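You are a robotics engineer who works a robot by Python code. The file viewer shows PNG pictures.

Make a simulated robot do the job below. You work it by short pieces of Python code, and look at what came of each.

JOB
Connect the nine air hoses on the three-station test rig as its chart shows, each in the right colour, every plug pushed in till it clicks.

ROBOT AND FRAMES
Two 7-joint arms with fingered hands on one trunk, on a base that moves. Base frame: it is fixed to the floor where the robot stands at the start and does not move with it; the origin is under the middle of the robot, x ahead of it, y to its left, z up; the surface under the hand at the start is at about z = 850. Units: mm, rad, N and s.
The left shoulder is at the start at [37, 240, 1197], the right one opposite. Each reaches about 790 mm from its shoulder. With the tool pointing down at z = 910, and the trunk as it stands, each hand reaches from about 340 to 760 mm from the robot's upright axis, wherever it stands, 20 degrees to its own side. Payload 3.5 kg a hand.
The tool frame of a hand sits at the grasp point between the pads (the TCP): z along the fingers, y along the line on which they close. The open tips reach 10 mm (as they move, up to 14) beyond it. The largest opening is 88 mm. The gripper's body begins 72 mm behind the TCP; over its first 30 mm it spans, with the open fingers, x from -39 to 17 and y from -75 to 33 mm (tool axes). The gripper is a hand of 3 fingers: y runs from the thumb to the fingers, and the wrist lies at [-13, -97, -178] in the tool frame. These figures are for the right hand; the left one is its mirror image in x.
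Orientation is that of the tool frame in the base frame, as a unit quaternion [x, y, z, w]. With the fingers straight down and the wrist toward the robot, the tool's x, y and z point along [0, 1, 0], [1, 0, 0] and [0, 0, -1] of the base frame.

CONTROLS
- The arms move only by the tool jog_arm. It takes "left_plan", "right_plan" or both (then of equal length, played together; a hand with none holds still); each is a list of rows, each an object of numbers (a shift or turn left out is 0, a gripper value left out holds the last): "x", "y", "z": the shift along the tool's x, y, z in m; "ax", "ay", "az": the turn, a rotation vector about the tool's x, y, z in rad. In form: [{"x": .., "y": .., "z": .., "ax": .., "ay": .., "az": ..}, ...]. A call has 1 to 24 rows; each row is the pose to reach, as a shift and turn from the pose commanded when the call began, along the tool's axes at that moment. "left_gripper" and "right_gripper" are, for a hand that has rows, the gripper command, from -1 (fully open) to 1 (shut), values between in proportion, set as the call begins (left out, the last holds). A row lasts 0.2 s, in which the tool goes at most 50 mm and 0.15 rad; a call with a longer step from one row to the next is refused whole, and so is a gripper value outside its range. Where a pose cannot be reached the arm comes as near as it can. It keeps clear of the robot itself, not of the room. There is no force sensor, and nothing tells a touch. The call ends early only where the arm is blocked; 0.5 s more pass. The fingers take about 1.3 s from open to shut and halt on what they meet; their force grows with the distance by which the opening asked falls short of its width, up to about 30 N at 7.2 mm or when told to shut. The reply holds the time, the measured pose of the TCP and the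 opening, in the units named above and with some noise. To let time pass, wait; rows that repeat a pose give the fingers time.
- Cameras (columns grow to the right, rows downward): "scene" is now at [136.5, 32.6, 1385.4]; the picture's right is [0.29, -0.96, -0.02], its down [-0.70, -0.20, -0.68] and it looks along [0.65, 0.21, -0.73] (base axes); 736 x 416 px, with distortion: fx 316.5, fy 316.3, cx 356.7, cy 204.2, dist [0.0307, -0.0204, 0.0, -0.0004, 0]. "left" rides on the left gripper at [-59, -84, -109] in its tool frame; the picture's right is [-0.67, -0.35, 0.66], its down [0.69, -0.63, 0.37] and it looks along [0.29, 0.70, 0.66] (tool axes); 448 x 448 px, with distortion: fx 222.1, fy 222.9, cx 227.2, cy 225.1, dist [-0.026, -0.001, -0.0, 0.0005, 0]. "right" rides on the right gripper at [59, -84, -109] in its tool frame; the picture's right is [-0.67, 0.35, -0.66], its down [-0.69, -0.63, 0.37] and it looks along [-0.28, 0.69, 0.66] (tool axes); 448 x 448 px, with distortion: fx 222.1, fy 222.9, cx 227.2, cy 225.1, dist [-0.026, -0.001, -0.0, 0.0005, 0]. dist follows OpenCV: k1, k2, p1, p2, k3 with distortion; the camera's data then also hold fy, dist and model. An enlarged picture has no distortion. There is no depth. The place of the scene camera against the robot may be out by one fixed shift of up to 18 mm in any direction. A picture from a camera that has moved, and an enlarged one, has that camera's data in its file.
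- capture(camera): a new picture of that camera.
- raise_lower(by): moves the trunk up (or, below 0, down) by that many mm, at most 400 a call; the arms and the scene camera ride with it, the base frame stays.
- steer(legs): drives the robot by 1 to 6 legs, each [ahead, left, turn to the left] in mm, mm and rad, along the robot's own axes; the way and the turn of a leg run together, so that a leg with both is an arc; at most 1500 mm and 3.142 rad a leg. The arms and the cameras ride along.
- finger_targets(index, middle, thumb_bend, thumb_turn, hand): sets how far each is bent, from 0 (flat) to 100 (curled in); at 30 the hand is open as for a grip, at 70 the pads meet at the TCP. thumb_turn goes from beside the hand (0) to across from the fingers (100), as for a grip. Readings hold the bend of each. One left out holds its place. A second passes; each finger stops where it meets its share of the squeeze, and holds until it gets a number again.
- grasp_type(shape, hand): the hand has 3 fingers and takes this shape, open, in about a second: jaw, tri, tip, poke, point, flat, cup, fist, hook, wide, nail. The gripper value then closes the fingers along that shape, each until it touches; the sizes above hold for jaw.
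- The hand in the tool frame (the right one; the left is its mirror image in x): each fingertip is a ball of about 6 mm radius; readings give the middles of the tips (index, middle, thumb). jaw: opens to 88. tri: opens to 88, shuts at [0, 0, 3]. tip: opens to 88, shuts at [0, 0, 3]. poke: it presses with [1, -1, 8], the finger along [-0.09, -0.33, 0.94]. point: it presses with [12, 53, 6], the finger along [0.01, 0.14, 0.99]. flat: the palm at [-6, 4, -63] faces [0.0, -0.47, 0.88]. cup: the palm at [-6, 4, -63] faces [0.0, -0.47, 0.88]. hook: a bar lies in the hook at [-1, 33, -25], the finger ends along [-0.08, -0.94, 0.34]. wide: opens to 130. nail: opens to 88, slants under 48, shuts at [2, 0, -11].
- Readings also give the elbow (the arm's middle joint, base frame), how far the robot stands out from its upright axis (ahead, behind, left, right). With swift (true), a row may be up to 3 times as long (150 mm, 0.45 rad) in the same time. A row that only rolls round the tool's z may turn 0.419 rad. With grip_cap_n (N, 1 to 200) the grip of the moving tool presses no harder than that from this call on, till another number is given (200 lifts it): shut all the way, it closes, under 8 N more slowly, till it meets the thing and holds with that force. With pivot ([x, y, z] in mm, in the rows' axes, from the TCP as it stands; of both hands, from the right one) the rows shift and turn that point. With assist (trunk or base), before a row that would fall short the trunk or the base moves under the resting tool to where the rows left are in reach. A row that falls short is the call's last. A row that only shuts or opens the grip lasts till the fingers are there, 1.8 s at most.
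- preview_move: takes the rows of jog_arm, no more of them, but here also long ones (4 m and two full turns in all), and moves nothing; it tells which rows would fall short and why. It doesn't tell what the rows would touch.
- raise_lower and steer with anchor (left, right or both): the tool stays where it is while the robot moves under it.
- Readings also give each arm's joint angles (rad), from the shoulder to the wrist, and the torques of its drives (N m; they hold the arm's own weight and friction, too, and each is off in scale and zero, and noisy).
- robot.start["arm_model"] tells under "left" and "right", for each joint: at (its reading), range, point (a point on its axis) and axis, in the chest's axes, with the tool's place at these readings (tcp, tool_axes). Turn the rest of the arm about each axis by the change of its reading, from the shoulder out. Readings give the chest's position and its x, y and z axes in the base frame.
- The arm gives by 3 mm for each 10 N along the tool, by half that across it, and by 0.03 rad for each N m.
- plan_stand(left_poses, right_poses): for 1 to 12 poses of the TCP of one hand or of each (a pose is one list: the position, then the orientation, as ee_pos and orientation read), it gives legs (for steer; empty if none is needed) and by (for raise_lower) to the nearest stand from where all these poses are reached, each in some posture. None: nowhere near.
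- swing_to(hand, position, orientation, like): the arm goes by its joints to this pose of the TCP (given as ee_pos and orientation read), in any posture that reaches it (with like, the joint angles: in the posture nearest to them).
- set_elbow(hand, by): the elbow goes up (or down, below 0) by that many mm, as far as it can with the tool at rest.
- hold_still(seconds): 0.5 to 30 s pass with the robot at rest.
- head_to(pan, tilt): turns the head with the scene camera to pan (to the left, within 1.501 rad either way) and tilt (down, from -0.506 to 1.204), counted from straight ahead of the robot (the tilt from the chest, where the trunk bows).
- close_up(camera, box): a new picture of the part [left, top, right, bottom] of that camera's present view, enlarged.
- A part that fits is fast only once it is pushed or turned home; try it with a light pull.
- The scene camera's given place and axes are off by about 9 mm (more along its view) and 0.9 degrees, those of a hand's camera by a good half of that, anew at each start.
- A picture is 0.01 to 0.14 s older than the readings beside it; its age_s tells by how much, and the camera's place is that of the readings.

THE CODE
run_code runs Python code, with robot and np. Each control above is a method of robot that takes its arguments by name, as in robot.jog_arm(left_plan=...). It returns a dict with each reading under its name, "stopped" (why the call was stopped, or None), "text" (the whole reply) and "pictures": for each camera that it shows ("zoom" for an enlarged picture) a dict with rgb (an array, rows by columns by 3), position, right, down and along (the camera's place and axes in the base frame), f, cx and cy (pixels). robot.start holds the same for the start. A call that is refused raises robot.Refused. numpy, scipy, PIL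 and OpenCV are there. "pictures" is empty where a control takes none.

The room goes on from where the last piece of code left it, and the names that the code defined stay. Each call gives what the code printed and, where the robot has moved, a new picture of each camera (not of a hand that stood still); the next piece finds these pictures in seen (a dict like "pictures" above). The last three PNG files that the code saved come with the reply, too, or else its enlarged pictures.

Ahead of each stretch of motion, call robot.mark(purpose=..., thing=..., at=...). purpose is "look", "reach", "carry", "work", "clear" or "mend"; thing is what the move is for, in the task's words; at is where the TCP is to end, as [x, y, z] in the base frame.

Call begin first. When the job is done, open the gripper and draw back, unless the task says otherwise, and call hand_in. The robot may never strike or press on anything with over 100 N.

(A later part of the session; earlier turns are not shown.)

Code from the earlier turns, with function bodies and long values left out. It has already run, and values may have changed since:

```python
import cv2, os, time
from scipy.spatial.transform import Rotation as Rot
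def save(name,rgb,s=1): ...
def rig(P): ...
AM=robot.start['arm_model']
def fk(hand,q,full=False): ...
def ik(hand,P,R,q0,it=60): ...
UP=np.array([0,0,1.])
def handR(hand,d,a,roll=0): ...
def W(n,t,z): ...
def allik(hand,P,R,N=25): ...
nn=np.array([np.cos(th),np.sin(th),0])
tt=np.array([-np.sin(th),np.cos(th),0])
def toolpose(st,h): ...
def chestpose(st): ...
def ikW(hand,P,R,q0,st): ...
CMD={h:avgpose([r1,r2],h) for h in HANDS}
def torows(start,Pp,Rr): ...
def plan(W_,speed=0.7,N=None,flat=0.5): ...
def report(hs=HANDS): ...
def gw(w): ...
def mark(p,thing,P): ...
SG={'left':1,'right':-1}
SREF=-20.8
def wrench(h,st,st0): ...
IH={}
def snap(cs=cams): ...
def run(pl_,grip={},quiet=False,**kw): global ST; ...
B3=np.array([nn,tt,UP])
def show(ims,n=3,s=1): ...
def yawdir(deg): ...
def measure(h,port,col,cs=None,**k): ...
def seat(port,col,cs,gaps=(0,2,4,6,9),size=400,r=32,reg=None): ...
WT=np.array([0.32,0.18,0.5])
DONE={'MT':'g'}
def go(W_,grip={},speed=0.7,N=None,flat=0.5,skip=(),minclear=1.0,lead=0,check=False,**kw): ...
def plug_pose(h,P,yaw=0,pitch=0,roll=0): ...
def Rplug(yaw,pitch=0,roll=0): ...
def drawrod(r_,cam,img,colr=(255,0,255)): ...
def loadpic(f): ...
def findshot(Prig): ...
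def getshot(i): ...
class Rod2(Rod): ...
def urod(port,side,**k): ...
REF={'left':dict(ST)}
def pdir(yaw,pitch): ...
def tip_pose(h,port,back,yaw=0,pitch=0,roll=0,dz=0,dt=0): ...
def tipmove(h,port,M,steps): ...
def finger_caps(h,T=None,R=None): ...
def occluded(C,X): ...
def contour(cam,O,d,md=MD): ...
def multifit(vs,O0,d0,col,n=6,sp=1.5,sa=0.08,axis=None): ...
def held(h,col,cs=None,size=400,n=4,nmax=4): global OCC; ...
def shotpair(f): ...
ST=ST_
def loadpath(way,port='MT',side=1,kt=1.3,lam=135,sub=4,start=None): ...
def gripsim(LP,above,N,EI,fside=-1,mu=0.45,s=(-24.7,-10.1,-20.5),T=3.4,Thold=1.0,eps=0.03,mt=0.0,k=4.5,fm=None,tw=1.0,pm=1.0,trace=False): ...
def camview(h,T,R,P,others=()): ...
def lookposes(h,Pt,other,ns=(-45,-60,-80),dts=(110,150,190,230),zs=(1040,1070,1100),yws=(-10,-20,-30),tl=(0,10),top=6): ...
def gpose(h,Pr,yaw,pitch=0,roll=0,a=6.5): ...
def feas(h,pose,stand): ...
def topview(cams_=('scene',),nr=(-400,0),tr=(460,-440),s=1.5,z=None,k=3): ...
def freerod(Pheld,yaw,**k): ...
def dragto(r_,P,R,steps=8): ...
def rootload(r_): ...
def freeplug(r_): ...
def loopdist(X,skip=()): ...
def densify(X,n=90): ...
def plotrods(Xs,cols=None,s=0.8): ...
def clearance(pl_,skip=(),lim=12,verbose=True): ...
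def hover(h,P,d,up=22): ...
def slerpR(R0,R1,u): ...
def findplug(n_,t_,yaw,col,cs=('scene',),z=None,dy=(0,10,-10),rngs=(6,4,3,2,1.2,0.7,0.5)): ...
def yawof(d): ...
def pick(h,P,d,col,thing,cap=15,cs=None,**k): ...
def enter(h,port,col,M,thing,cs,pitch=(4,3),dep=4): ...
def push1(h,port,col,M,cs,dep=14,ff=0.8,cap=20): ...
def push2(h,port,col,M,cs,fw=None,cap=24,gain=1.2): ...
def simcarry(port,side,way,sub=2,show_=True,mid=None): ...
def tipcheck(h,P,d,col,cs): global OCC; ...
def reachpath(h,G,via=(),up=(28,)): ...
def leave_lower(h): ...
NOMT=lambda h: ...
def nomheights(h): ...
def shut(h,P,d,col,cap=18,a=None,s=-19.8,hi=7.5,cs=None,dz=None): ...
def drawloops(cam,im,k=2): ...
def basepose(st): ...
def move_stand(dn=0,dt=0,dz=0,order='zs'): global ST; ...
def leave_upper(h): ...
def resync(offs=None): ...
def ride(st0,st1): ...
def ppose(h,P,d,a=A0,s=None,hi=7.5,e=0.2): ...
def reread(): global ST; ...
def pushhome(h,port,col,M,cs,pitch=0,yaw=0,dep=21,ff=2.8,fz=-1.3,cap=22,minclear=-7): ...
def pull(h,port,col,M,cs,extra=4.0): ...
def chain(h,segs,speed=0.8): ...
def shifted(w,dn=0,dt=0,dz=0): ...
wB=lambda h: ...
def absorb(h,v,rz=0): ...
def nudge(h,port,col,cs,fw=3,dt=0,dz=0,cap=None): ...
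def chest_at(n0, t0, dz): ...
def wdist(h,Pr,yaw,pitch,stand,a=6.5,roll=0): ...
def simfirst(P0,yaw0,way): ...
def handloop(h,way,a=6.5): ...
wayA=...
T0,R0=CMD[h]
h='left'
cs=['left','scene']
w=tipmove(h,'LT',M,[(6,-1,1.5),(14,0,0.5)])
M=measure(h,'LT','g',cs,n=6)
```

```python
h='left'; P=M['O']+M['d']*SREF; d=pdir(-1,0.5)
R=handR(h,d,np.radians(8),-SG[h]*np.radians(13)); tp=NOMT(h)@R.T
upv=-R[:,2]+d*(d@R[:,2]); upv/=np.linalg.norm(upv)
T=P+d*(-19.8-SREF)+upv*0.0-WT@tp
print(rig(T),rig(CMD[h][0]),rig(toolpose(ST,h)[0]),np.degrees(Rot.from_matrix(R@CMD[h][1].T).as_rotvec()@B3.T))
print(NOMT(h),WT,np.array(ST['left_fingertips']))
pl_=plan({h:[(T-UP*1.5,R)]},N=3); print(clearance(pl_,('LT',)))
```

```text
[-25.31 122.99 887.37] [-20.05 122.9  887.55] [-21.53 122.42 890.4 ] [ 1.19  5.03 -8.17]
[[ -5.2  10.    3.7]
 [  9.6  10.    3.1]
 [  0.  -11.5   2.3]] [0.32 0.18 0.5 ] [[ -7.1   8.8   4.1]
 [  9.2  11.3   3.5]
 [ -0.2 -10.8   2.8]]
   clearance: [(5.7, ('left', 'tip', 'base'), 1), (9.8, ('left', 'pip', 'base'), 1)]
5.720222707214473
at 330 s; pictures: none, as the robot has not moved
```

```python
mark('mend','green hose plug in LEFT TEST port (regrip)',T)
go({h:[(T-UP*1.6,R)]},N=3,lead=1,grip={h:gw(21)},skip=('LT',),minclear=0)
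M=measure(h,'LT','g',cs,n=6); print(wrench(h,ST,REF[h]))
show(M['ims']+[cv2.resize(seen['left']['rgb'],(400,400))],3)
```

```text
clearance: [(3.5, ('left', 'tip', 'base'), 1), (8.3, ('left', 'pip', 'base'), 1)]
left at [-24.9 124.6 887.4] off [0.4 1.6 1.6] [ 0.1 -0.4  0.1] w 22.2 q [ 1.65  0.35 -2.07  1.07  0.13  0.49  1.11] elbow [-209.  422. 1211.]
   fit 94.7 of 143; next other pose [(50.2, array([-3.4, -0.3, -0.1]))]
left holds at [-25.93 122.47 884.47] yaw -0.8 pitch 0.9 inl {'left': 55, 'scene': 44} w 22.2
   in tool [-0.4  1.1  3.4] [ 0.99 -0.    0.14] | s [-25.3 -11.3 -21.2] side [ 15.3  15.3 -18.6] above [0.2 1.8 1.3] e=1.0 heights [39.  40.7 32.4]
   LT tip [ 9.56 -0.05  0.12] collar [-5.14  0.17 -0.1 ] | tcp off [-0.67  1.31  1.75]
(array([-3.03, -0.54,  0.64]), array([ 0.32, -0.4 ,  0.35]))
at 332 s; pictures: scene, left, v139.png
```

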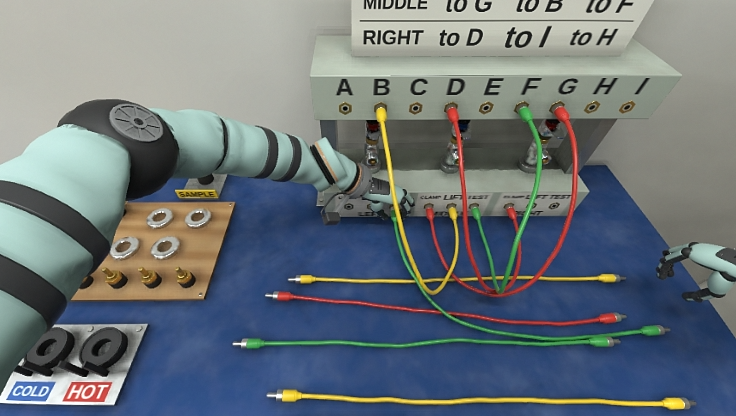

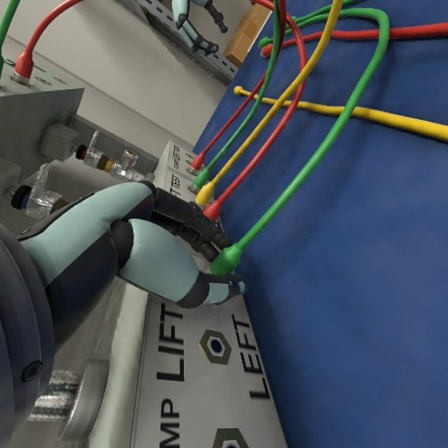

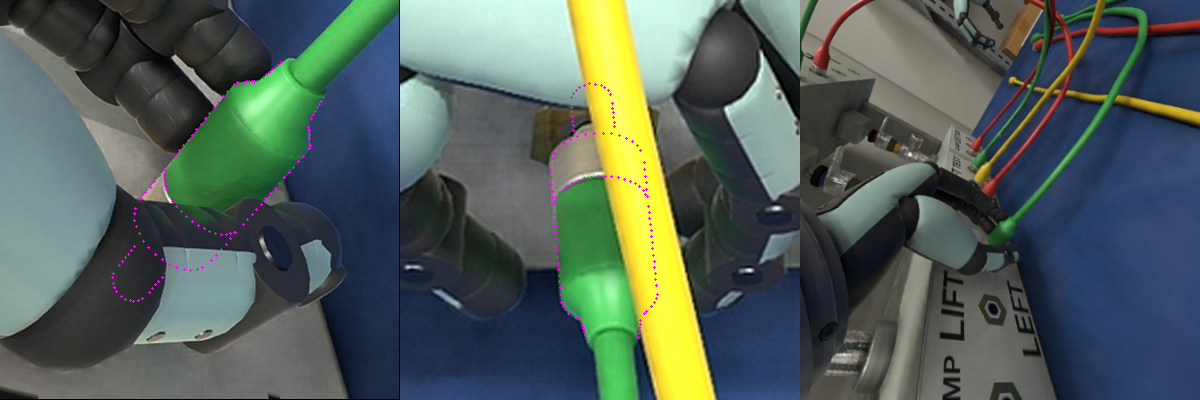

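```python
T0,R0=CMD[h]
mark('work','green hose plug into LEFT TEST port',T0+nn*6)
T1=T0+R0[:,1]*2.0+R0[:,2]*0.6+nn*0.6
REF[h]=dict(ST)
pl_={h:(np.array([T1]*3),np.array([R0]*3))}
run(pl_,grip={h:1},grip_cap_n=22)
w=[(T1+nn*4+tt*0.5-UP*0.2,R0),(T1+nn*12+tt*2.2-UP*0.7,R0)]
go({h:w},N=4,lead=1,flat=0.7,skip=('LT',),minclear=-8)
M=measure(h,'LT','g',cs,n=6); print(wrench(h,ST,REF[h]))
show(M['ims']+[cv2.resize(seen['left']['rgb'],(400,400))],3)
```

```text
left at [-24.  121.9 886.2] off [0.7 1.  0.6] [ 0.1 -0.4  0.1] w 11.9 q [ 1.65  0.34 -2.07  1.05  0.13  0.5   1.12] elbow [-208.  419. 1206.]
   clearance: [(-1.9, ('left', 'tip', 'base'), 5), (0.8, ('left', 'pip', 'base'), 5), (4.0, ('left', 'thumbbase', 'base'), 5), (6.6, ('left', 'thumbip', 'base'), 5)]
left at [-17.4 121.1 884.9] off [-4.7 -2.  -0. ] [ 0.1 -0.  -0.2] w 9.6 q [ 1.64  0.3  -2.08  0.97  0.11  0.57  1.11] elbow [-207.  413. 1203.]
   fit 73.0 of 108; next other pose [(58.9, array([ 0.2, -3.3, -1.9]))]
left holds at [-20.72 121.75 885.15] yaw 1.9 pitch 0.8 inl {'left': 44, 'scene': 36} w 9.6
   in tool [-3.  -0.7  0.2] [ 0.99 -0.05  0.12] | s [-19.2  -8.3 -18.4] side [10.1 11.8 -9.8] above [-2.4 -1.3 -1.6] e=-1.8 heights [36.1 37.7 32.2]
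   LT tip [14.76  0.91  0.73] collar [0.07 0.43 0.53] | tcp off [-5.11 -2.    1.  ]
(array([-12.55,  -5.3 ,  -1.  ]), array([ 0.11, -0.03, -0.18]))
at 335 s; pictures: scene, left, v140.png
```

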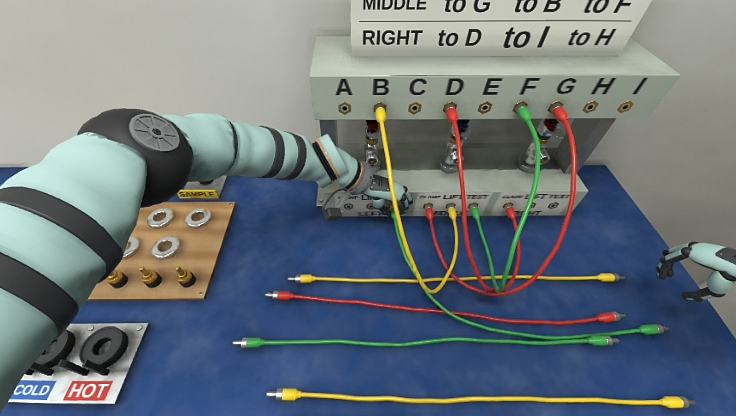

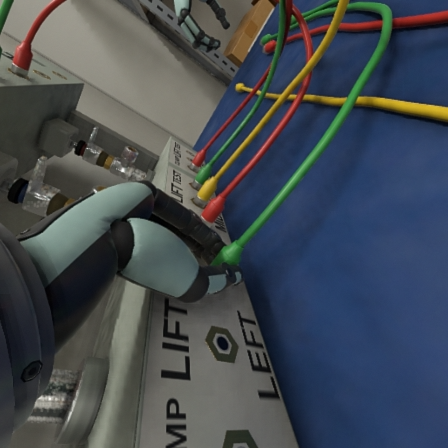

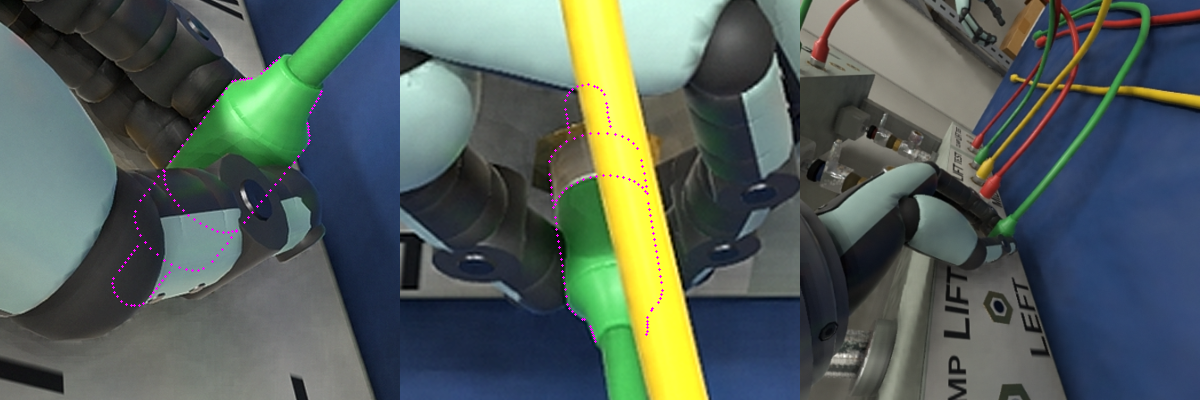

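```python
mark('work','green hose plug in LEFT TEST port (light pull)',CMD[h][0]-nn*11)
M=pull(h,'LT','g',M,cs)
show(M['ims']+[cv2.resize(seen['left']['rgb'],(400,400))],3)
P,d,ims=findplug(-245,-295,-80,'g',('scene','right'))
show(ims,2)
```

```text
clearance: [(3.7, ('left', 'tip', 'base'), 1), (6.4, ('left', 'pip', 'base'), 1), (9.3, ('left', 'thumbbase', 'base'), 1)]
left at [-19.2 122.7 884.6] off [ 4.7  0.8 -0.3] [ 0.2 -0.6  0.4] w 8.9 q [ 1.64  0.33 -2.07  1.03  0.13  0.5   1.11] elbow [-209.  419. 1203.]
   fit 65.1 of 115; next other pose [(52.8, array([-0.2,  5.1,  3.1]))]
left holds at [-20.33 123.09 885.08] yaw -1.8 pitch -1.2 inl {'left': 35, 'scene': 35} w 8.9
   in tool [-2.2 -0.9 -1.7] [0.98 0.01 0.18] | s [-24.8  -9.4 -17.4] side [10.6 11.7 -9.1] above [-5.6 -2.3 -1.8] e=-3.1 heights [33.  36.1 32.2]
   LT tip [15.14 -0.   -0.57] collar [ 0.45  0.45 -0.26] | tcp off [ 5.99 -0.06 -0.98]
   force [ 7.8 -2.9 -1.6]
plug at [-250.54 -285.78  856.3 ] yaw -87.7 pitch 1.0 inl [56, 79] / 233
at 336 s; pictures: scene, v141.png, v142.png
```

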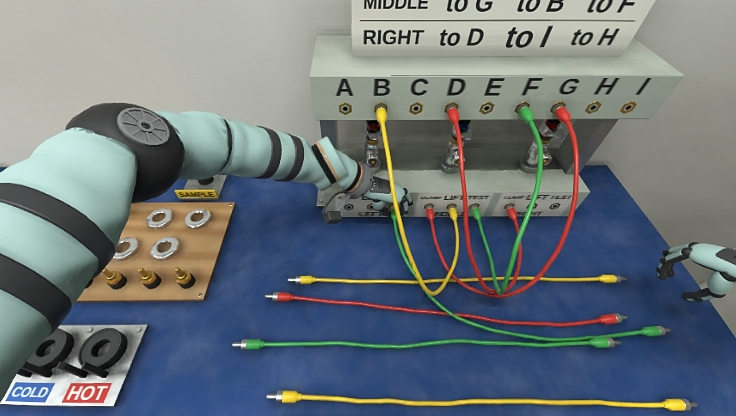

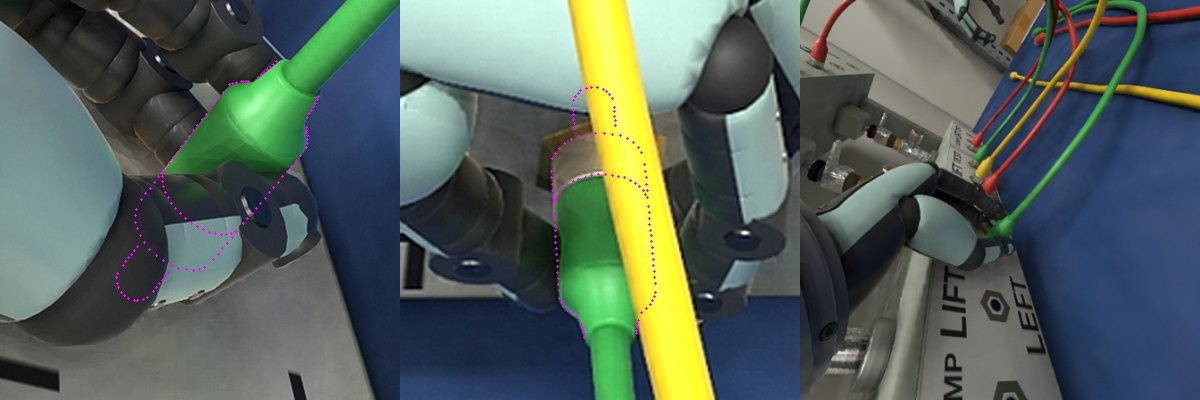

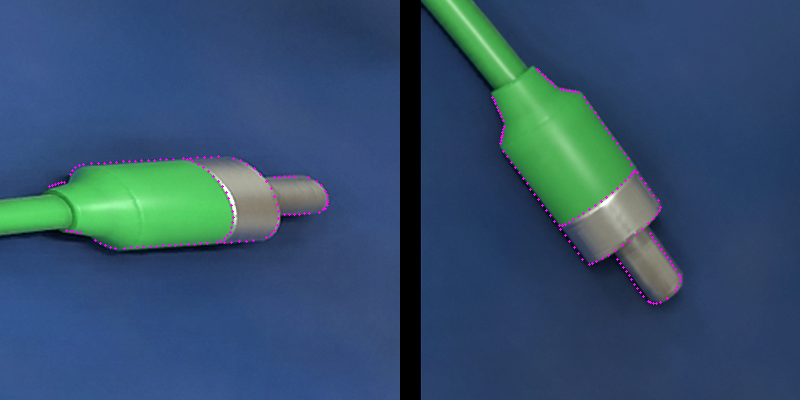

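```python
DONE['LT']='g'
Pg,dg=P,d
Py,dy_,ims=findplug(-153,294,90,'y',('scene',))
GR_=ppose('right',Pg,dg,a=np.radians(6.5),s=-19)
GL_=ppose('left',Py,dy_,a=np.radians(7),s=-19)
print(rig(GR_[0]),rig(GL_[0]))
wl=leave_lower('left')+[(W(-105,215,935),handR('left',yawdir(35),np.radians(8),-np.radians(8))),(GL_[0]+UP*45,GL_[1])]
wr=reachpath('right',GR_)
pl_=plan({'left':wl,'right':wr},speed=0.7)
print(len(pl_['left'][0]),clearance(pl_,('LT',)))
print(robot.preview_move(**{h+'_plan':torows(CMD[h],*pl_[h]) for h in pl_})['text'][:400])
print(wdist('left',rig(Py),yawof(dy_),0,(-567,202,15),a=7),wdist('right',rig(Pg),yawof(dg),0,(-567,202,15)))
show(ims,1)
```

```text
plug at [-153.51  294.66  856.49] yaw 90.2 pitch -0.2 inl [123] / 133
[-249.74 -287.1   860.95] [-152.76  296.05  860.89]
22 15.648585673501895
every row is in reach
left fingertips at the last pose, as now bent (base frame): [[373.0, 457.0, 903.0], [368.0, 472.0, 905.0], [352.0, 456.0, 906.0]]
right fingertips at the last pose, as now bent (base frame): [[542.0, -96.0, 857.0], [548.0, -108.0, 859.0], [510.0, -119.0, 859.0]]
368 354
at 336 s; pictures: scene, v143.png
```

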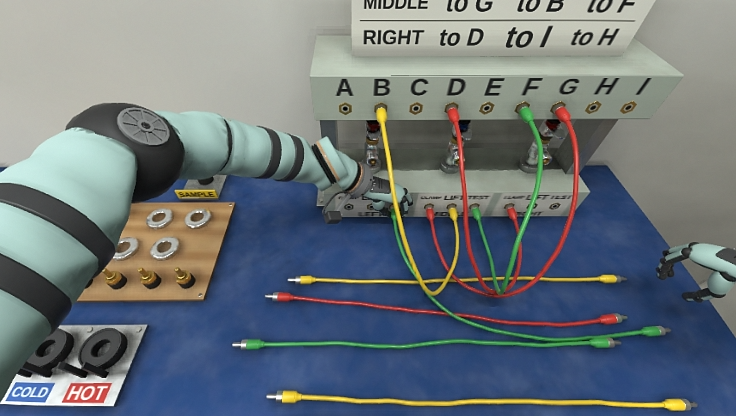

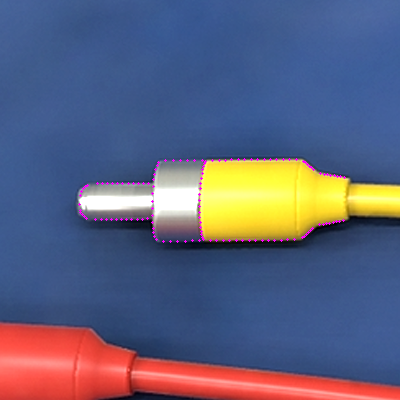

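```python
mark('reach','green hose, free plug (for port A)',GR_[0])
go({'left':wl,'right':wr},grip={'left':gw(22)},speed=0.85,lead=2,skip=('LT',),minclear=0,grip_cap_n=22)
Pg2,dg2,L,side,ims=tipcheck('right',Pg,dg,'g',['right','scene']); print(nomheights('right'))
s_=seat('LT','g',['scene','left'])
show(ims+s_[3],4)
```

```text
clearance: [(9.4, ('left', 'tip', 'base'), 1)]
left at [-154.5  297.2  906.7] off [-1.7  1.1  0.8] [ 0.  -0.2  0. ] w 22.3 q [ 1.69  0.71 -1.93  2.16  1.18 -1.59  2.53] elbow [-220.  520. 1253.]
right at [-251.3 -287.   860.9] off [-1.6  0.1 -0. ] [0.3 0.3 0.5] w 26.1 q [-1.06  2.29 -0.02  2.01  2.33  0.56 -0.63] elbow [-418. -287. 1319.]
plug at [-250.97 -285.47  856.68] yaw -87.0 pitch 0.5 inl [59, 86] / 166
   in tool [ 2.  -0.3  3.4] [-0.99  0.    0.11] | s [-24.2  -8.7 -18.7] side [ 19.2  19.2 -19.3] above [-0.   2.1  1.8] e=1.3 heights [7.4 9.7 9.5]
[7.43 9.86 9.58]
SEAT LT gap 0.06 side [0.04 0.02] yaw,pitch [-0.6 -0.3] inl [41, 60]
at 341 s; pictures: scene, right, left, v144.png
```

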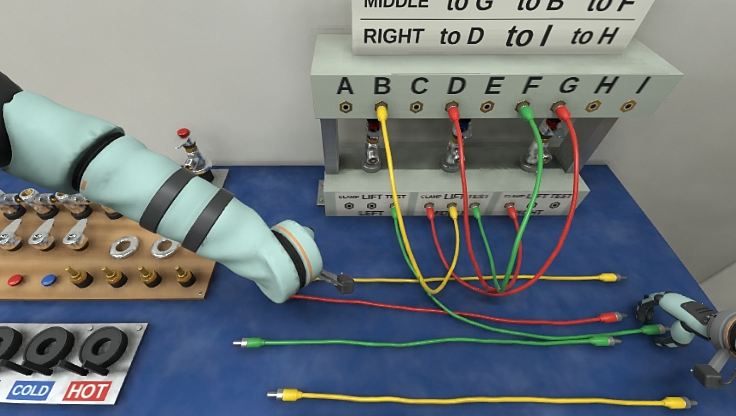

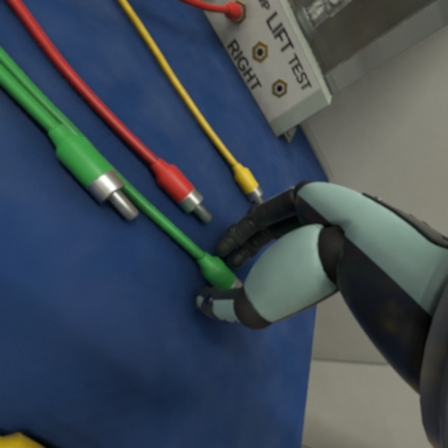

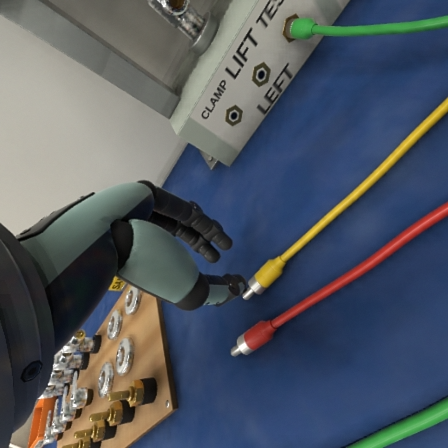

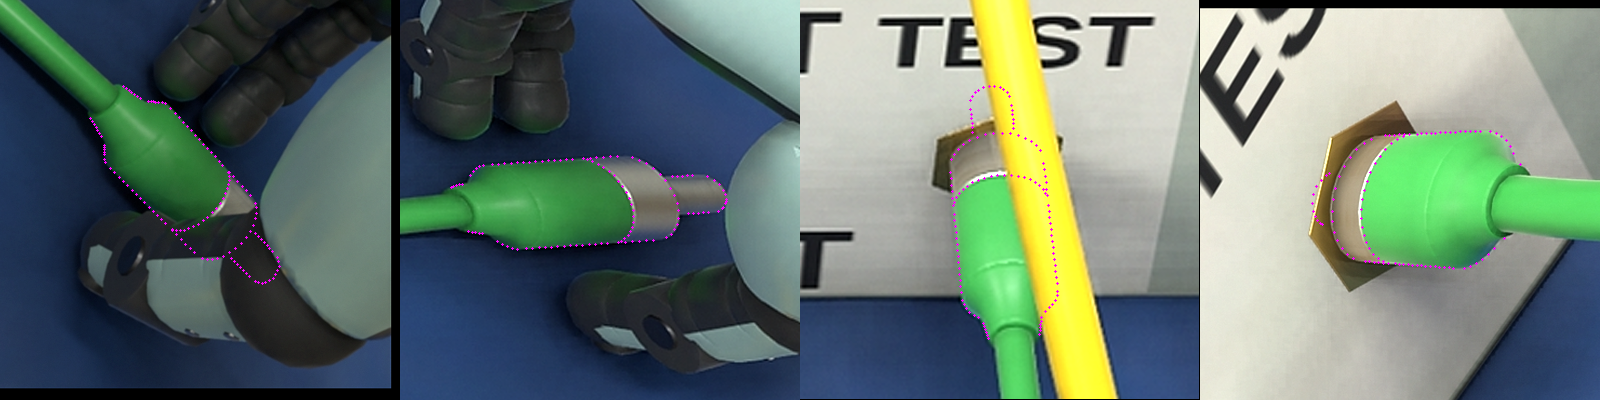

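```python
way=[([-251,-285.5,857],-87,0),([-243,-262,893],-79,6)]+wayA[1:]+[([-47,220,1118],0,13)]
rA,Xs=simcarry('LT',-1,way,sub=2)
print(handloop('right',way))
save('rod.png',plotrods(Xs),1.3)
print([wdist('right',p,y,pt,(-567,202,15)) for p,y,pt in way], wdist('right',[-21,220,1121],0,0,(-567,202,15)),wdist('right',[-21,220,1121],0,6,(-567,202,15)))
```

```text
[-247. -274.  875.] [-83.   3.] load [1.6 3.4 0.3] F 120.0 {'F': 62, 'D': 73, 'B': 37, 'G': 70}
[-243. -262.  893.] [-79.   6.] load [1.7 4.4 0.2] F 127.0 {'F': 68, 'D': 78, 'B': 39, 'G': 74}
[-219. -224.  956.] [-62.  12.] load [ 1.3  7.3 -0.5] F 142.0 {'F': 71, 'D': 86, 'B': 44, 'G': 74}
[-195. -185. 1020.] [-46.  18.] load [-0.6  9.2 -1.6] F 159.0 {'F': 55, 'D': 75, 'B': 44, 'G': 62}
[-172. -130. 1078.] [-34.  20.] load [-0.1 11.  -2.7] F 173.0 {'F': 38, 'D': 65, 'B': 44, 'G': 42}
[-150.  -75. 1135.] [-22.  23.] load [ 0.2 11.5 -3.9] F 183.0 {'F': 26, 'D': 53, 'B': 31, 'G': 65}
[-138.   -2. 1148.] [-14.  22.] load [ 1.9 10.8 -4.9] F 178.0 {'F': 50, 'D': 67, 'B': 37, 'G': 74}
[-125.   70. 1160.] [-7. 22.] load [ 2.7  9.7 -6.1] F 172.0 {'F': 92, 'D': 67, 'B': 39, 'G': 74}
[-105.  130. 1148.] [-4. 20.] load [ 3.6  8.2 -7. ] F 163.0 {'F': 131, 'D': 86, 'B': 44, 'G': 74}
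[ -85.  190. 1135.] [-1. 18.] load [ 3.4  6.8 -8.1] F 154.0 {'F': 170, 'D': 136, 'B': 34, 'G': 74}
[ -66.  205. 1126.] [-0. 16.] load [ 3.5  6.2 -8.4] F 149.0 {'F': 170, 'D': 143, 'B': 40, 'G': 74}
[ -47.  220. 1118.] [ 0. 13.] load [ 3.5  5.8 -8.7] F 144.0 {'F': 170, 'D': 151, 'B': 49, 'G': 74}
[121, 33, 21, 43, 17, 16]
[354, 321, 283, 306, 344, 417, 475] 539 521
at 341 s; pictures: rod.png
```

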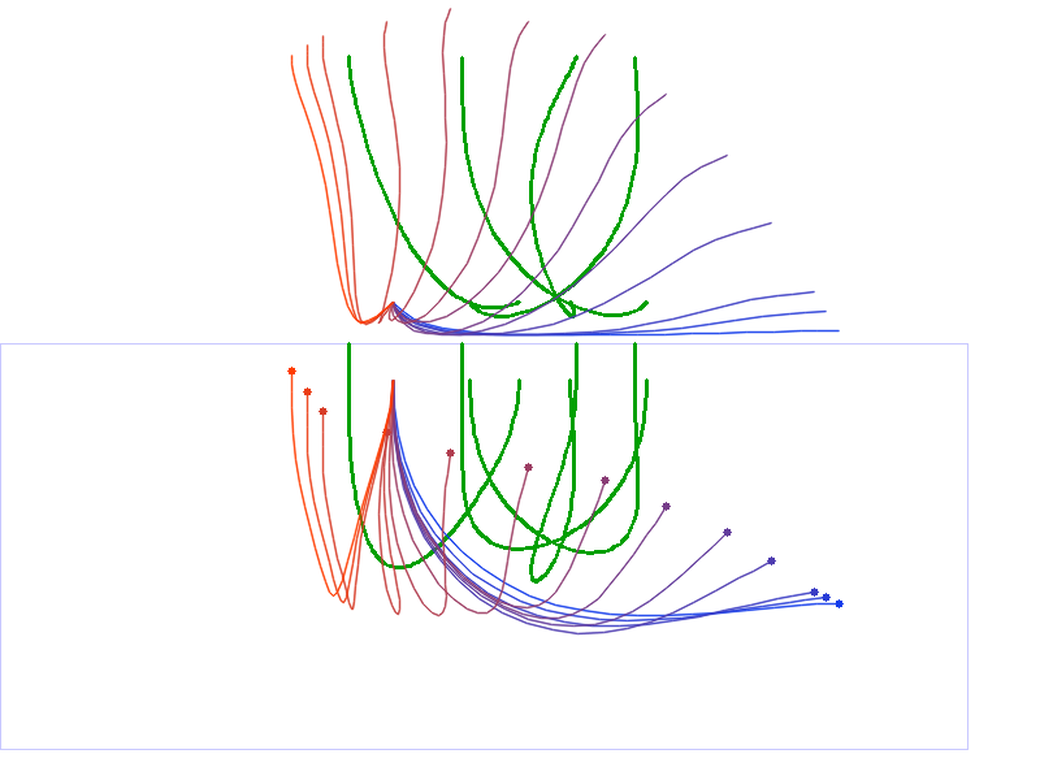

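```python
h='right'
IH[h]=(np.array([2.0,-1.3,3.6]),np.array([-0.993,0,0.115]))
way=[([-244,-264,890],-80,5),([-190,-190,1015],-47,17),([-148,-75,1137],-22,23),([-125,70,1162],-7,21),([-88,186,1140],-1,15)]
ws=[plug_pose(h,W(*p),y,pt) for p,y,pt in way]+[tip_pose(h,'A',12,0,8)]
Ps,Rs=chain(h,[ws])
pl_=plan({h:ws},speed=0.7); print(len(pl_[h][0]),clearance(pl_))
import dis
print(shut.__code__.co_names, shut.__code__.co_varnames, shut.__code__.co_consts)
```

```text
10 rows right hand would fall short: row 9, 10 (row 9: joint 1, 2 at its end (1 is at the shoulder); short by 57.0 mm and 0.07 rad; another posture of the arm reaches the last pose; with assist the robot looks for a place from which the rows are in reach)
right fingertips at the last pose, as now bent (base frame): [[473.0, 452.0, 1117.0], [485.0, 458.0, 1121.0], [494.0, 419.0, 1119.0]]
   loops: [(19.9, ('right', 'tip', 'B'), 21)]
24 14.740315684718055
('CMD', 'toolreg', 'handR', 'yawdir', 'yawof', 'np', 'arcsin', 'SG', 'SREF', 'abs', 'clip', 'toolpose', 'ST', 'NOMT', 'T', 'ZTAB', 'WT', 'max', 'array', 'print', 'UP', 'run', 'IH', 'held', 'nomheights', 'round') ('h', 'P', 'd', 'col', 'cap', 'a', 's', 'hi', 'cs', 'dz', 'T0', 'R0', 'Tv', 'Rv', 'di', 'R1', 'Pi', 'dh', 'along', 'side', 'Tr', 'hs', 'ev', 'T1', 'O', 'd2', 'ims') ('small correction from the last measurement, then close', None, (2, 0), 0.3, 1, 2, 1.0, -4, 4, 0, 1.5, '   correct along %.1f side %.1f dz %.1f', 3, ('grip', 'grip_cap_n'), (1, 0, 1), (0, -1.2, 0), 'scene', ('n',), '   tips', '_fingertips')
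at 341 s; pictures: scene
```

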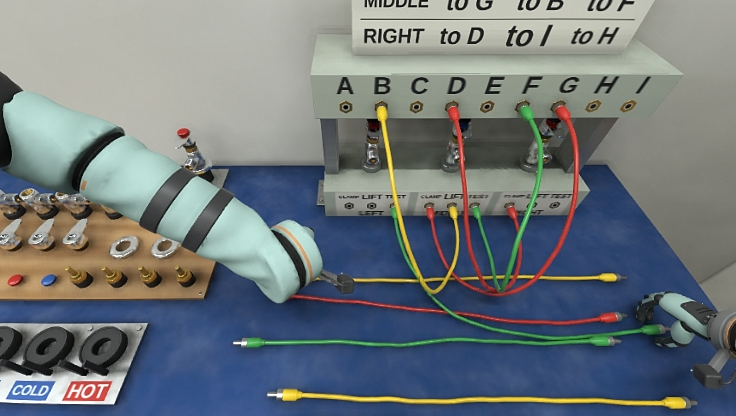

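```python
am=robot.start['arm_model']['right']
print([ (j['range'] if isinstance(j,dict) else j) for j in (am['joints'] if 'joints' in am else am.values())] if isinstance(am,dict) else am)
print(robot.preview_move(right_plan=torows(CMD[h],*pl_[h]))['text'][:500])
```

```text
[[2.68781, 0.90932, -1.5399, 1.76208, 2.58448, -1.86244, 1.99037], [[-1.15192, 2.96706], [-0.40143, 2.56563], [-2.56563, 2.56563], [0.03491, 2.51327], [-2.86234, 2.86234], [-2.86234, 2.86234], [-3.00197, 3.00197]], [[38.3, -174.5, 0.9], [47.0, -230.8, 36.9], [79.4, -260.6, 115.8], [161.3, -303.0, 307.5], [186.5, -217.2, 342.2], [215.7, -25.9, 360.2], [252.6, -25.7, 319.4]], [[-0.0003, -0.9557, 0.2943], [0.8993, -0.129, -0.4178], [0.3584, -0.33, 0.8733], [-0.9067, 0.1, 0.4099], [0.1504, 0.9843, 0.0926], [0.9221, 0.3521, 0.1606], [0.6707, 0.0024, -0.7417]], [False, False, False, False, False, False, False], [328.1, -12.6, 191.8], [[0.0001, 1.0, 0.0033], [0.996, -0.0004, 0.0893], [0.0893, 0.0033, -0.996]]]
right hand would fall short: row 19, 20, 21, 22, 23, 24 (row 19: joint 1, 2 at its end (1 is at the shoulder); short by 25.0 mm and 0.035 rad; another posture of the arm reaches the last pose; with assist the robot looks for a place from which the rows are in reach)
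right fingertips at the last pose, as now bent (base frame): [[473.0, 452.0, 1117.0], [485.0, 458.0, 1121.0], [494.0, 419.0, 1119.0]]
at 341 s; pictures: scene
```

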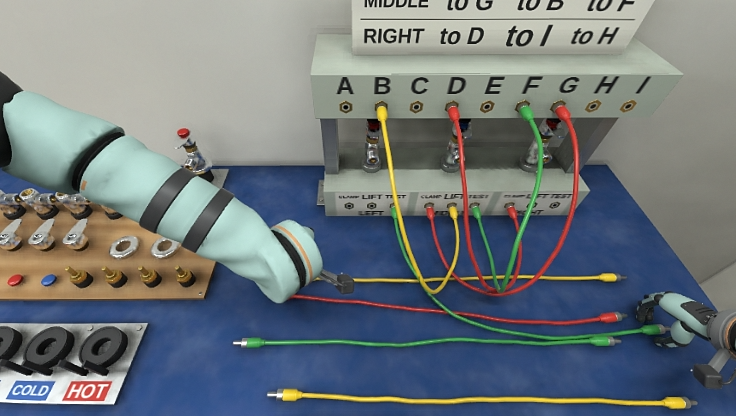

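```python
def selfmotion(h,q0,step=0.12,nmax=80):
    lo,hi=np.array(AM[h]['range']).T; T0,R0=fk(h,q0); out={}
    for sg in (1,-1):
        q=np.array(q0,float); prev=None; L=[]
        for k in range(nmax):
            T,Rt,pts,axs=fk(h,q,True); J=np.r_[np.cross(axs,T-pts).T/200,axs.T]; v=np.linalg.svd(J)[2][-1]
            if prev is None:
                e0=pts[3][2]; e1=fk(h,q+v*0.01,True)[2][3][2]; v=v*np.sign(e1-e0)*sg
            elif v@prev<0: v=-v
            prev=v; q2,ok=ik(h,T0,R0,q+v*step)
            if not ok or np.linalg.norm(q2-q)<step*0.3: break
            q=q2; L.append(q)
        out[sg]=L
    return out[-1][::-1]+[np.array(q0)]+out[1]
def elbow(h,q):
    c,C=chestpose(ST); return rig(c+C@fk(h,q,True)[2][3])
q0=np.array(ST['right_joint angles'])
for q in selfmotion('right',q0)[::3]: print(q.round(2),elbow('right',q).round(0))
print('at A')
c,C=chestpose(ST); T_,R_=ws[-1]
sols=allik('right',C.T@(T_-c),C.T@R_,N=30)
for q in sorted(sols,key=lambda q:elbow('right',q)[2]): print(q.round(2),elbow('right',q).round(0))
```

```text
[-1.12  2.1   0.17  2.01  2.62  0.44 -1.01] [-464. -313. 1301.]
[-1.07  2.2   0.05  2.01  2.45  0.49 -0.79] [-441. -301. 1311.]
[-1.07  2.34 -0.05  2.01  2.28  0.6  -0.55] [-407. -281. 1321.]
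[-1.11  2.52 -0.14  2.01  2.14  0.75 -0.34] [-367. -251. 1325.]
at A
[ 1.17 -0.11  0.07  1.5   2.69  2.58  1.18] [-256.   54. 1080.]
[ 1.2  -0.29  0.29  1.5   1.58 -2.82  0.16] [-273.   98. 1085.]
[ 1.21  0.22 -0.3   1.5  -2.83  2.11  1.76] [-230.  -29. 1105.]
[ 1.24  0.32 -0.42  1.51 -2.63  1.96  1.89] [-224.  -52. 1122.]
[ 1.3   0.43 -0.56  1.51 -2.43  1.8   2.02] [-220.  -75. 1144.]
[ 1.34  0.5  -0.66  1.51  1.87 -1.68 -0.03] [-218.  -89. 1163.]
[ 1.43  0.6  -0.84  1.52 -2.07  1.5   2.19] [-218. -106. 1195.]
[ 1.46  0.62 -0.89  1.52 -2.02  1.45  2.21] [-218. -110. 1204.]
[ 1.92  0.78 -1.61  1.53 -1.25  0.85  2.25] [-238. -112. 1331.]
[ 2.2   0.71 -2.03  1.52  2.83 -0.63 -0.86] [-260.  -77. 1391.]
[ 2.36  0.6  -2.31  1.52 -0.04  0.58  1.54] [-279.  -36. 1424.]
[ 2.48  0.46 -2.54  1.51  0.43  0.66  1.18] [-296.    6. 1441.]
[ 2.48  0.46 -2.54  1.51  0.43  0.66  1.18] [-296.    6. 1441.]
[ 2.48  0.46 -2.54  1.51  0.43  0.66  1.18] [-296.    6. 1441.]
[ 2.48  0.46 -2.54  1.51 -2.37 -0.66 -1.63] [-296.    6. 1441.]
at 341 s; pictures: none, as the robot has not moved
```

```python
q=q0.copy(); QS=[]
for i,(T_,R_) in enumerate(zip(*pl_['right'])):
    q,ok=ikW('right',T_,R_,q,ST); QS.append(q.copy())
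    print(i+1,rig(T_).round(0),ok,q.round(2),elbow('right',q).round(0))
for i in (5,7,9,11,13,15):
    print('row',i+1)
    for q in selfmotion('right',QS[i],step=0.15)[::4]: print('    ',q.round(2),elbow('right',q).round(0))
```

```text
1 [-249. -284.  866.] True [-1.04  2.32 -0.04  2.04  2.35  0.59 -0.66] [-413. -284. 1323.]
2 [-247. -277.  876.] True [-0.96  2.34 -0.1   2.08  2.36  0.6  -0.69] [-411. -278. 1333.]
3 [-244. -268.  889.] True [-0.87  2.38 -0.17  2.13  2.36  0.61 -0.72] [-408. -270. 1346.]
4 [-238. -257.  907.] True [-0.77  2.42 -0.24  2.18  2.33  0.61 -0.75] [-407. -259. 1362.]
5 [-231. -245.  928.] True [-0.66  2.47 -0.3   2.22  2.3   0.59 -0.77] [-408. -247. 1380.]
6 [-220. -232.  950.] True [-0.55  2.51 -0.34  2.26  2.25  0.54 -0.77] [-413. -235. 1397.]
7 [-209. -219.  974.] True [-0.44  2.54 -0.37  2.28  2.19  0.48 -0.76] [-423. -227. 1412.]
8 [-198. -204.  998.] True [-0.32  2.54 -0.39  2.29  2.12  0.38 -0.72] [-440. -225. 1423.]
9 [-186. -185. 1026.] True [-0.17  2.5  -0.39  2.3   2.04  0.23 -0.65] [-462. -229. 1428.]
10 [-176. -163. 1057.] True [ 0.02  2.42 -0.39  2.31  1.98  0.03 -0.57] [-491. -246. 1421.]
11 [-167. -140. 1087.] True [ 0.21  2.31 -0.37  2.32  2.01 -0.21 -0.53] [-510. -268. 1400.]
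12 [-158. -114. 1116.] True [ 0.26  2.23 -0.25  2.3   2.09 -0.37 -0.55] [-511. -279. 1387.]
13 [-150.  -82. 1138.] True [ 0.08  2.19  0.05  2.25  2.15 -0.5  -0.53] [-496. -283. 1379.]
14 [-142.  -45. 1150.] True [-0.18  2.25  0.37  2.2   2.26 -0.51 -0.59] [-472. -269. 1390.]
15 [-137.   -7. 1158.] True [-0.31  2.35  0.54  2.15  2.38 -0.49 -0.68] [-451. -247. 1407.]
16 [-132.   32. 1164.] True [-0.42  2.45  0.67  2.11  2.47 -0.47 -0.73] [-429. -225. 1417.]
17 [-125.   70. 1166.] False [-0.52  2.54  0.8   2.04  2.52 -0.46 -0.75] [-406. -204. 1421.]
18 [-116.  109. 1163.] False [-0.8   2.54  1.14  1.96  2.3  -0.58 -0.5 ] [-374. -209. 1392.]
19 [-106.  146. 1156.] False [-1.08  2.54  1.46  1.86  2.15 -0.75 -0.33] [-352. -218. 1356.]
20 [ -93.  177. 1148.] False [-1.12  2.54  1.51  1.78  2.17 -0.78 -0.34] [-349. -219. 1350.]
21 [ -78.  198. 1139.] False [-1.12  2.54  1.49  1.7   2.25 -0.77 -0.4 ] [-349. -219. 1349.]
22 [ -63.  211. 1130.] False [-1.12  2.54  1.46  1.63  2.34 -0.78 -0.47] [-349. -220. 1349.]
23 [ -52.  218. 1124.] False [-1.12  2.54  1.44  1.57  2.41 -0.79 -0.52] [-348. -220. 1348.]
24 [ -46.  221. 1120.] False [-1.12  2.54  1.43  1.54  2.45 -0.8  -0.55] [-348. -220. 1348.]
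row 6
     [-0.29  2.24 -0.42  2.27  2.83  0.37 -1.45] [-472. -286. 1366.]
     [-0.44  2.36 -0.36  2.26  2.5   0.43 -1.06] [-445. -264. 1383.]
     [-0.57  2.54 -0.35  2.26  2.22  0.57 -0.73] [-408. -230. 1399.]
row 8
     [-0.13  2.34 -0.44  2.3   2.81  0.22 -1.44] [-477. -266. 1395.]
     [-0.23  2.42 -0.4   2.3   2.41  0.27 -1.02] [-461. -248. 1409.]
row 10
     [ 0.05  2.39 -0.4   2.32  4.    0.02 -2.59] [-494. -252. 1415.]
     [ 0.04  2.4  -0.4   2.32  3.57  0.01 -2.16] [-494. -251. 1416.]
     [ 0.04  2.4  -0.39  2.32  3.15  0.01 -1.74] [-493. -250. 1417.]
     [ 0.05  2.39 -0.4   2.32  4.1   0.02 -2.7 ] [-495. -252. 1415.]
     [ 0.05  2.4  -0.4   2.32  3.68  0.01 -2.27] [-494. -251. 1416.]
     [ 0.04  2.4  -0.4   2.32  3.26  0.01 -1.84] [-493. -250. 1417.]
     [ 0.04  2.4  -0.39  2.32  2.83  0.01 -1.42] [-493. -249. 1418.]
     [ 0.05  2.4  -0.4   2.32  3.78  0.01 -2.38] [-494. -251. 1416.]
     [ 0.04  2.4  -0.4   2.32  3.36  0.01 -1.95] [-494. -250. 1417.]
     [ 0.04  2.4  -0.39  2.32  2.94  0.01 -1.53] [-493. -250. 1417.]
     [ 0.05  2.39 -0.4   2.32  3.89  0.01 -2.48] [-494. -252. 1416.]
     [ 0.04  2.4  -0.4   2.32  3.47  0.01 -2.06] [-494. -251. 1416.]
     [ 0.04  2.4  -0.39  2.32  3.04  0.01 -1.63] [-493. -250. 1417.]
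     [ 0.05  2.4  -0.4   2.32  3.68  0.01 -2.27] [-494. -251. 1416.]
     [ 0.04  2.4  -0.4   2.32  3.26  0.01 -1.85] [-493. -250. 1417.]
     [ 0.04  2.4  -0.39  2.32  2.83  0.01 -1.42] [-493. -249. 1418.]
     [ 0.05  2.4  -0.4   2.32  3.67  0.01 -2.26] [-494. -251. 1416.]
     [ 0.04  2.4  -0.4   2.32  3.25  0.01 -1.84] [-493. -250. 1417.]
     [ 0.04  2.4  -0.39  2.32  2.83  0.01 -1.41] [-493. -249. 1417.]
     [ 0.03  2.41 -0.39  2.32  2.4   0.02 -0.99] [-492. -248. 1418.]
     [ 0.02  2.42 -0.39  2.31  1.98  0.03 -0.57] [-491. -246. 1421.]
     [-0.06  2.52 -0.38  2.31  1.61  0.16 -0.21] [-477. -223. 1437.]
row 12
     [ 2.67  2.03 -2.54  2.33  1.75 -0.84 -0.23] [-509. -326. 1290.]
     [ 2.27  2.   -2.15  2.35  1.77 -0.78 -0.24] [-510. -324. 1302.]
     [ 1.85  1.99 -1.72  2.36  1.8  -0.74 -0.25] [-510. -322. 1310.]
     [ 1.43  1.99 -1.3   2.35  1.83 -0.71 -0.26] [-510. -320. 1316.]
     [ 1.01  2.   -0.87  2.34  1.87 -0.67 -0.28] [-511. -317. 1324.]
     [ 0.58  2.05 -0.47  2.32  1.92 -0.59 -0.33] [-512. -308. 1340.]
     [ 0.26  2.23 -0.25  2.3   2.09 -0.37 -0.55] [-511. -279. 1387.]
     [ 0.16  2.38 -0.24  2.29  2.47 -0.23 -0.95] [-506. -251. 1418.]
     [ 0.12  2.44 -0.24  2.29  2.83 -0.18 -1.31] [-503. -237. 1431.]
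row 14
     [-1.1   2.07  1.39  2.16  2.   -0.81 -0.32] [-460. -302. 1327.]
     [-0.69  2.1   0.97  2.17  2.06 -0.73 -0.37] [-463. -296. 1344.]
     [-0.32  2.17  0.55  2.19  2.16 -0.6  -0.48] [-469. -282. 1371.]
     [-0.1   2.34  0.25  2.2   2.41 -0.42 -0.75] [-475. -252. 1410.]
     [-0.04  2.47  0.12  2.21  2.8  -0.32 -1.15] [-478. -224. 1437.]
row 16
     [-1.12  2.29  1.49  2.08  2.06 -0.82 -0.31] [-405. -270. 1342.]
     [-0.77  2.32  1.1   2.09  2.18 -0.67 -0.43] [-415. -256. 1373.]
     [-0.47  2.42  0.74  2.1   2.4  -0.5  -0.65] [-427. -232. 1409.]
     [-0.3   2.53  0.51  2.11  2.75 -0.39 -1.  ] [-436. -204. 1437.]
at 341 s; pictures: none, as the robot has not moved
```

```python
def tryway(h,way,last,speed=0.7,verbose=True):
    ws=[plug_pose(h,W(*p),*a) for p,*a in way]+([last] if last is not None else [])
    pl_=plan({h:ws},speed=speed); tx=robot.preview_move(**{h+'_plan':torows(CMD[h],*pl_[h])})['text']
    q=np.array(ST[h+'_joint angles']); oks=[]
    for T_,R_ in zip(*pl_[h]):
        q,ok=ikW(h,T_,R_,q,ST); oks.append(ok)
    if verbose: print(len(oks),'rows; mine',all(oks),q.round(2),'|',tx.split('\n')[0][:150])
    return ws,tx.startswith('every')
last=tip_pose('right','A',12,0,8)
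V={}
V[1]=[([-244,-264,890],-80,5),([-170,-200,1015],-45,13),([-120,-90,1140],-20,18),([-112,70,1162],-7,19),([-85,186,1140],-1,15)]
V[2]=[([-240,-264,890],-78,5),([-160,-205,1010],-40,12),([-110,-100,1135],-15,16),([-105,60,1160],-5,18),([-82,186,1140],-1,14)]
V[3]=[([-240,-264,890],-76,5),([-170,-190,1010],-36,14),([-135,-80,1135],-12,18),([-120,70,1160],-4,19),([-85,186,1140],-1,14)]
V[4]=[([-240,-264,890],-80,5),([-165,-200,1010],-55,14),([-115,-90,1140],-30,18),([-110,70,1162],-10,19),([-85,186,1140],-1,14)]
for k,w in V.items():
    print(k,[wdist('right',p,y,pt,(-567,202,15)) for p,y,pt in w]); tryway('right',w,last)
```

```text
1 [324, 328, 358, 366, 426]
24 rows; mine False [-1.12  2.54  1.43  1.54  2.45 -0.8  -0.55] | every row is in reach
2 [329, 351, 384, 377, 432]
24 rows; mine True [ 1.45  0.61 -0.86  1.52  1.95 -1.47 -0.09] | every row is in reach
3 [331, 334, 353, 362, 429]
24 rows; mine True [ 1.46  0.62 -0.88  1.52  1.95 -1.46 -0.1 ] | every row is in reach
4 [327, 316, 348, 364, 429]
24 rows; mine False [-1.12  2.54  1.43  1.54  2.45 -0.8  -0.55] | right hand would fall short: row 19, 20, 21, 22, 23, 24 (row 19: joint 2 at its end (1 is at the shoulder); short by 35.0 mm and 0.052 rad; another po
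at 341 s; pictures: scene
```

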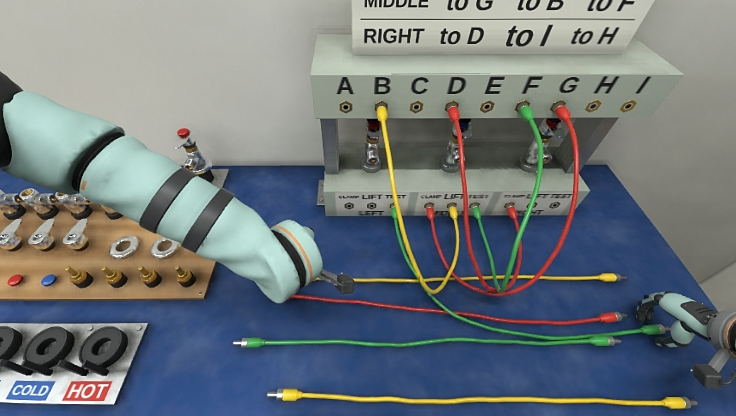

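```python
V[5]=[([-240,-264,890],-77,5),([-170,-205,1010],-40,14),([-130,-110,1140],-16,19),([-120,60,1165],-4,19),([-85,186,1142],-1,14)]
for k in (2,3,5):
    print('--',k); way=[([-251,-285.5,857],-87,0)]+V[k]+[([-47,220,1118],0,8)]
    r_,Xs=simcarry('LT',-1,way,sub=2); print(handloop('right',way))
    ws,ok=tryway('right',V[k],last); print(clearance(plan({'right':ws})))
```

```text
-- 2
[-246. -275.  874.] [-82.   2.] load [1.6 3.4 0.3] F 119.0 {'F': 61, 'D': 72, 'B': 37, 'G': 69}
[-240. -264.  890.] [-78.   5.] load [1.6 4.4 0.2] F 127.0 {'F': 66, 'D': 77, 'B': 39, 'G': 74}
[-200. -234.  950.] [-59.   8.] load [ 0.4  7.7 -0.5] F 145.0 {'F': 63, 'D': 77, 'B': 41, 'G': 74}
[-160. -205. 1010.] [-40.  12.] load [-1.4 10.1 -1.4] F 163.0 {'F': 43, 'D': 59, 'B': 38, 'G': 50}
[-135. -152. 1072.] [-28.  14.] load [-1.2 12.4 -2.5] F 182.0 {'F': 21, 'D': 43, 'B': 37, 'G': 32}
[-110. -100. 1135.] [-15.  16.] load [-1.1 12.8 -3.7] F 190.0 {'F': 3, 'D': 27, 'B': 18, 'G': 35}
[-108.  -20. 1148.] [-10.  17.] load [ 1.4 11.8 -4.7] F 182.0 {'F': 24, 'D': 47, 'B': 27, 'G': 74}
[-105.   60. 1160.] [-5. 18.] load [ 2.6 10.4 -5.9] F 174.0 {'F': 75, 'D': 56, 'B': 30, 'G': 74}
[ -94.  123. 1150.] [-3. 16.] load [ 3.4  9.  -6.9] F 165.0 {'F': 121, 'D': 79, 'B': 38, 'G': 74}
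[ -82.  186. 1140.] [-1. 14.] load [ 3.   7.9 -8.1] F 155.0 {'F': 170, 'D': 133, 'B': 34, 'G': 74}
[ -64.  203. 1129.] [-0. 11.] load [ 3.   7.4 -8.4] F 150.0 {'F': 170, 'D': 144, 'B': 40, 'G': 74}
[ -47.  220. 1118.] [0. 8.] load [ 2.8  7.  -8.8] F 145.0 {'F': 170, 'D': 154, 'B': 52, 'G': 74}
[123, 41, 8, 27, 19, 16]
24 rows; mine True [ 1.45  0.61 -0.86  1.52  1.95 -1.47 -0.09] | every row is in reach
   loops: [(15.0, ('right', 'tip', 'G'), 12), (17.4, ('right', 'pip', 'G'), 11), (19.1, ('right', 'tip', 'B'), 21)]
14.740315684718055
-- 3
[-246. -275.  874.] [-82.   2.] load [1.3 3.4 0.3] F 119.0 {'F': 61, 'D': 72, 'B': 36, 'G': 69}
[-240. -264.  890.] [-76.   5.] load [1.1 4.4 0.2] F 126.0 {'F': 66, 'D': 77, 'B': 38, 'G': 74}
[-205. -227.  950.] [-56.  10.] load [ 0.3  7.5 -0.6] F 143.0 {'F': 68, 'D': 82, 'B': 42, 'G': 74}
[-170. -190. 1010.] [-36.  14.] load [-1.8  9.7 -1.6] F 160.0 {'F': 51, 'D': 69, 'B': 41, 'G': 55}
[-152. -135. 1072.] [-24.  16.] load [-1.5 12.  -2.8] F 178.0 {'F': 31, 'D': 56, 'B': 41, 'G': 30}
[-135.  -80. 1135.] [-12.  18.] load [-1.3 12.6 -4. ] F 188.0 {'F': 18, 'D': 43, 'B': 24, 'G': 55}
[-128.   -5. 1148.] [-8. 18.] load [ 1.  11.6 -5. ] F 181.0 {'F': 42, 'D': 60, 'B': 32, 'G': 74}
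[-120.   70. 1160.] [-4. 19.] load [ 2.2 10.3 -6.1] F 174.0 {'F': 89, 'D': 64, 'B': 36, 'G': 74}
[-102.  128. 1150.] [-2. 16.] load [ 3.  9. -7.] F 165.0 {'F': 129, 'D': 85, 'B': 43, 'G': 74}
[ -85.  186. 1140.] [-1. 14.] load [ 2.9  7.9 -8.1] F 155.0 {'F': 170, 'D': 133, 'B': 34, 'G': 74}
[ -66.  203. 1129.] [-0. 11.] load [ 2.9  7.4 -8.4] F 151.0 {'F': 170, 'D': 144, 'B': 40, 'G': 74}
[ -47.  220. 1118.] [0. 8.] load [ 2.8  7.  -8.8] F 145.0 {'F': 170, 'D': 155, 'B': 52, 'G': 74}
[123, 27, 9, 37, 20, 17]
24 rows; mine True [ 1.46  0.62 -0.88  1.52  1.95 -1.46 -0.1 ] | every row is in reach
   loops: [(14.6, ('right', 'tip', 'G'), 12), (16.7, ('right', 'pip', 'G'), 11), (19.6, ('right', 'tip', 'B'), 21)]
14.635518734852347
-- 5
[-246. -275.  874.] [-82.   2.] load [1.4 3.4 0.3] F 119.0 {'F': 61, 'D': 72, 'B': 37, 'G': 69}
[-240. -264.  890.] [-77.   5.] load [1.3 4.4 0.2] F 126.0 {'F': 66, 'D': 77, 'B': 39, 'G': 74}
[-205. -234.  950.] [-58.  10.] load [ 0.1  7.5 -0.5] F 144.0 {'F': 64, 'D': 78, 'B': 41, 'G': 74}
[-170. -205. 1010.] [-40.  14.] load [-1.9  9.8 -1.4] F 162.0 {'F': 46, 'D': 62, 'B': 38, 'G': 56}
[-150. -158. 1075.] [-28.  16.] load [-2.  12.2 -2.5] F 183.0 {'F': 24, 'D': 45, 'B': 35, 'G': 44}
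[-130. -110. 1140.] [-16.  19.] load [-2.1 12.7 -3.7] F 193.0 {'F': 6, 'D': 29, 'B': 15, 'G': 49}
[-125.  -25. 1152.] [-10.  19.] load [ 0.6 11.9 -4.7] F 183.0 {'F': 31, 'D': 52, 'B': 26, 'G': 74}
[-120.   60. 1165.] [-4. 19.] load [ 1.9 10.6 -6. ] F 176.0 {'F': 82, 'D': 67, 'B': 31, 'G': 74}
[-102.  123. 1154.] [-2. 16.] load [ 3.   9.2 -7. ] F 166.0 {'F': 125, 'D': 82, 'B': 41, 'G': 74}
[ -85.  186. 1142.] [-1. 14.] load [ 2.8  8.  -8.1] F 156.0 {'F': 170, 'D': 134, 'B': 36, 'G': 74}
[ -66.  203. 1130.] [-0. 11.] load [ 2.9  7.5 -8.4] F 151.0 {'F': 170, 'D': 144, 'B': 40, 'G': 74}
[ -47.  220. 1118.] [0. 8.] load [ 2.8  7.  -8.8] F 145.0 {'F': 170, 'D': 155, 'B': 52, 'G': 74}
[123, 41, 20, 41, 22, 18]
24 rows; mine True [ 1.46  0.62 -0.88  1.52  1.95 -1.46 -0.1 ] | every row is in reach
14.740315684717956
at 341 s; pictures: scene
```

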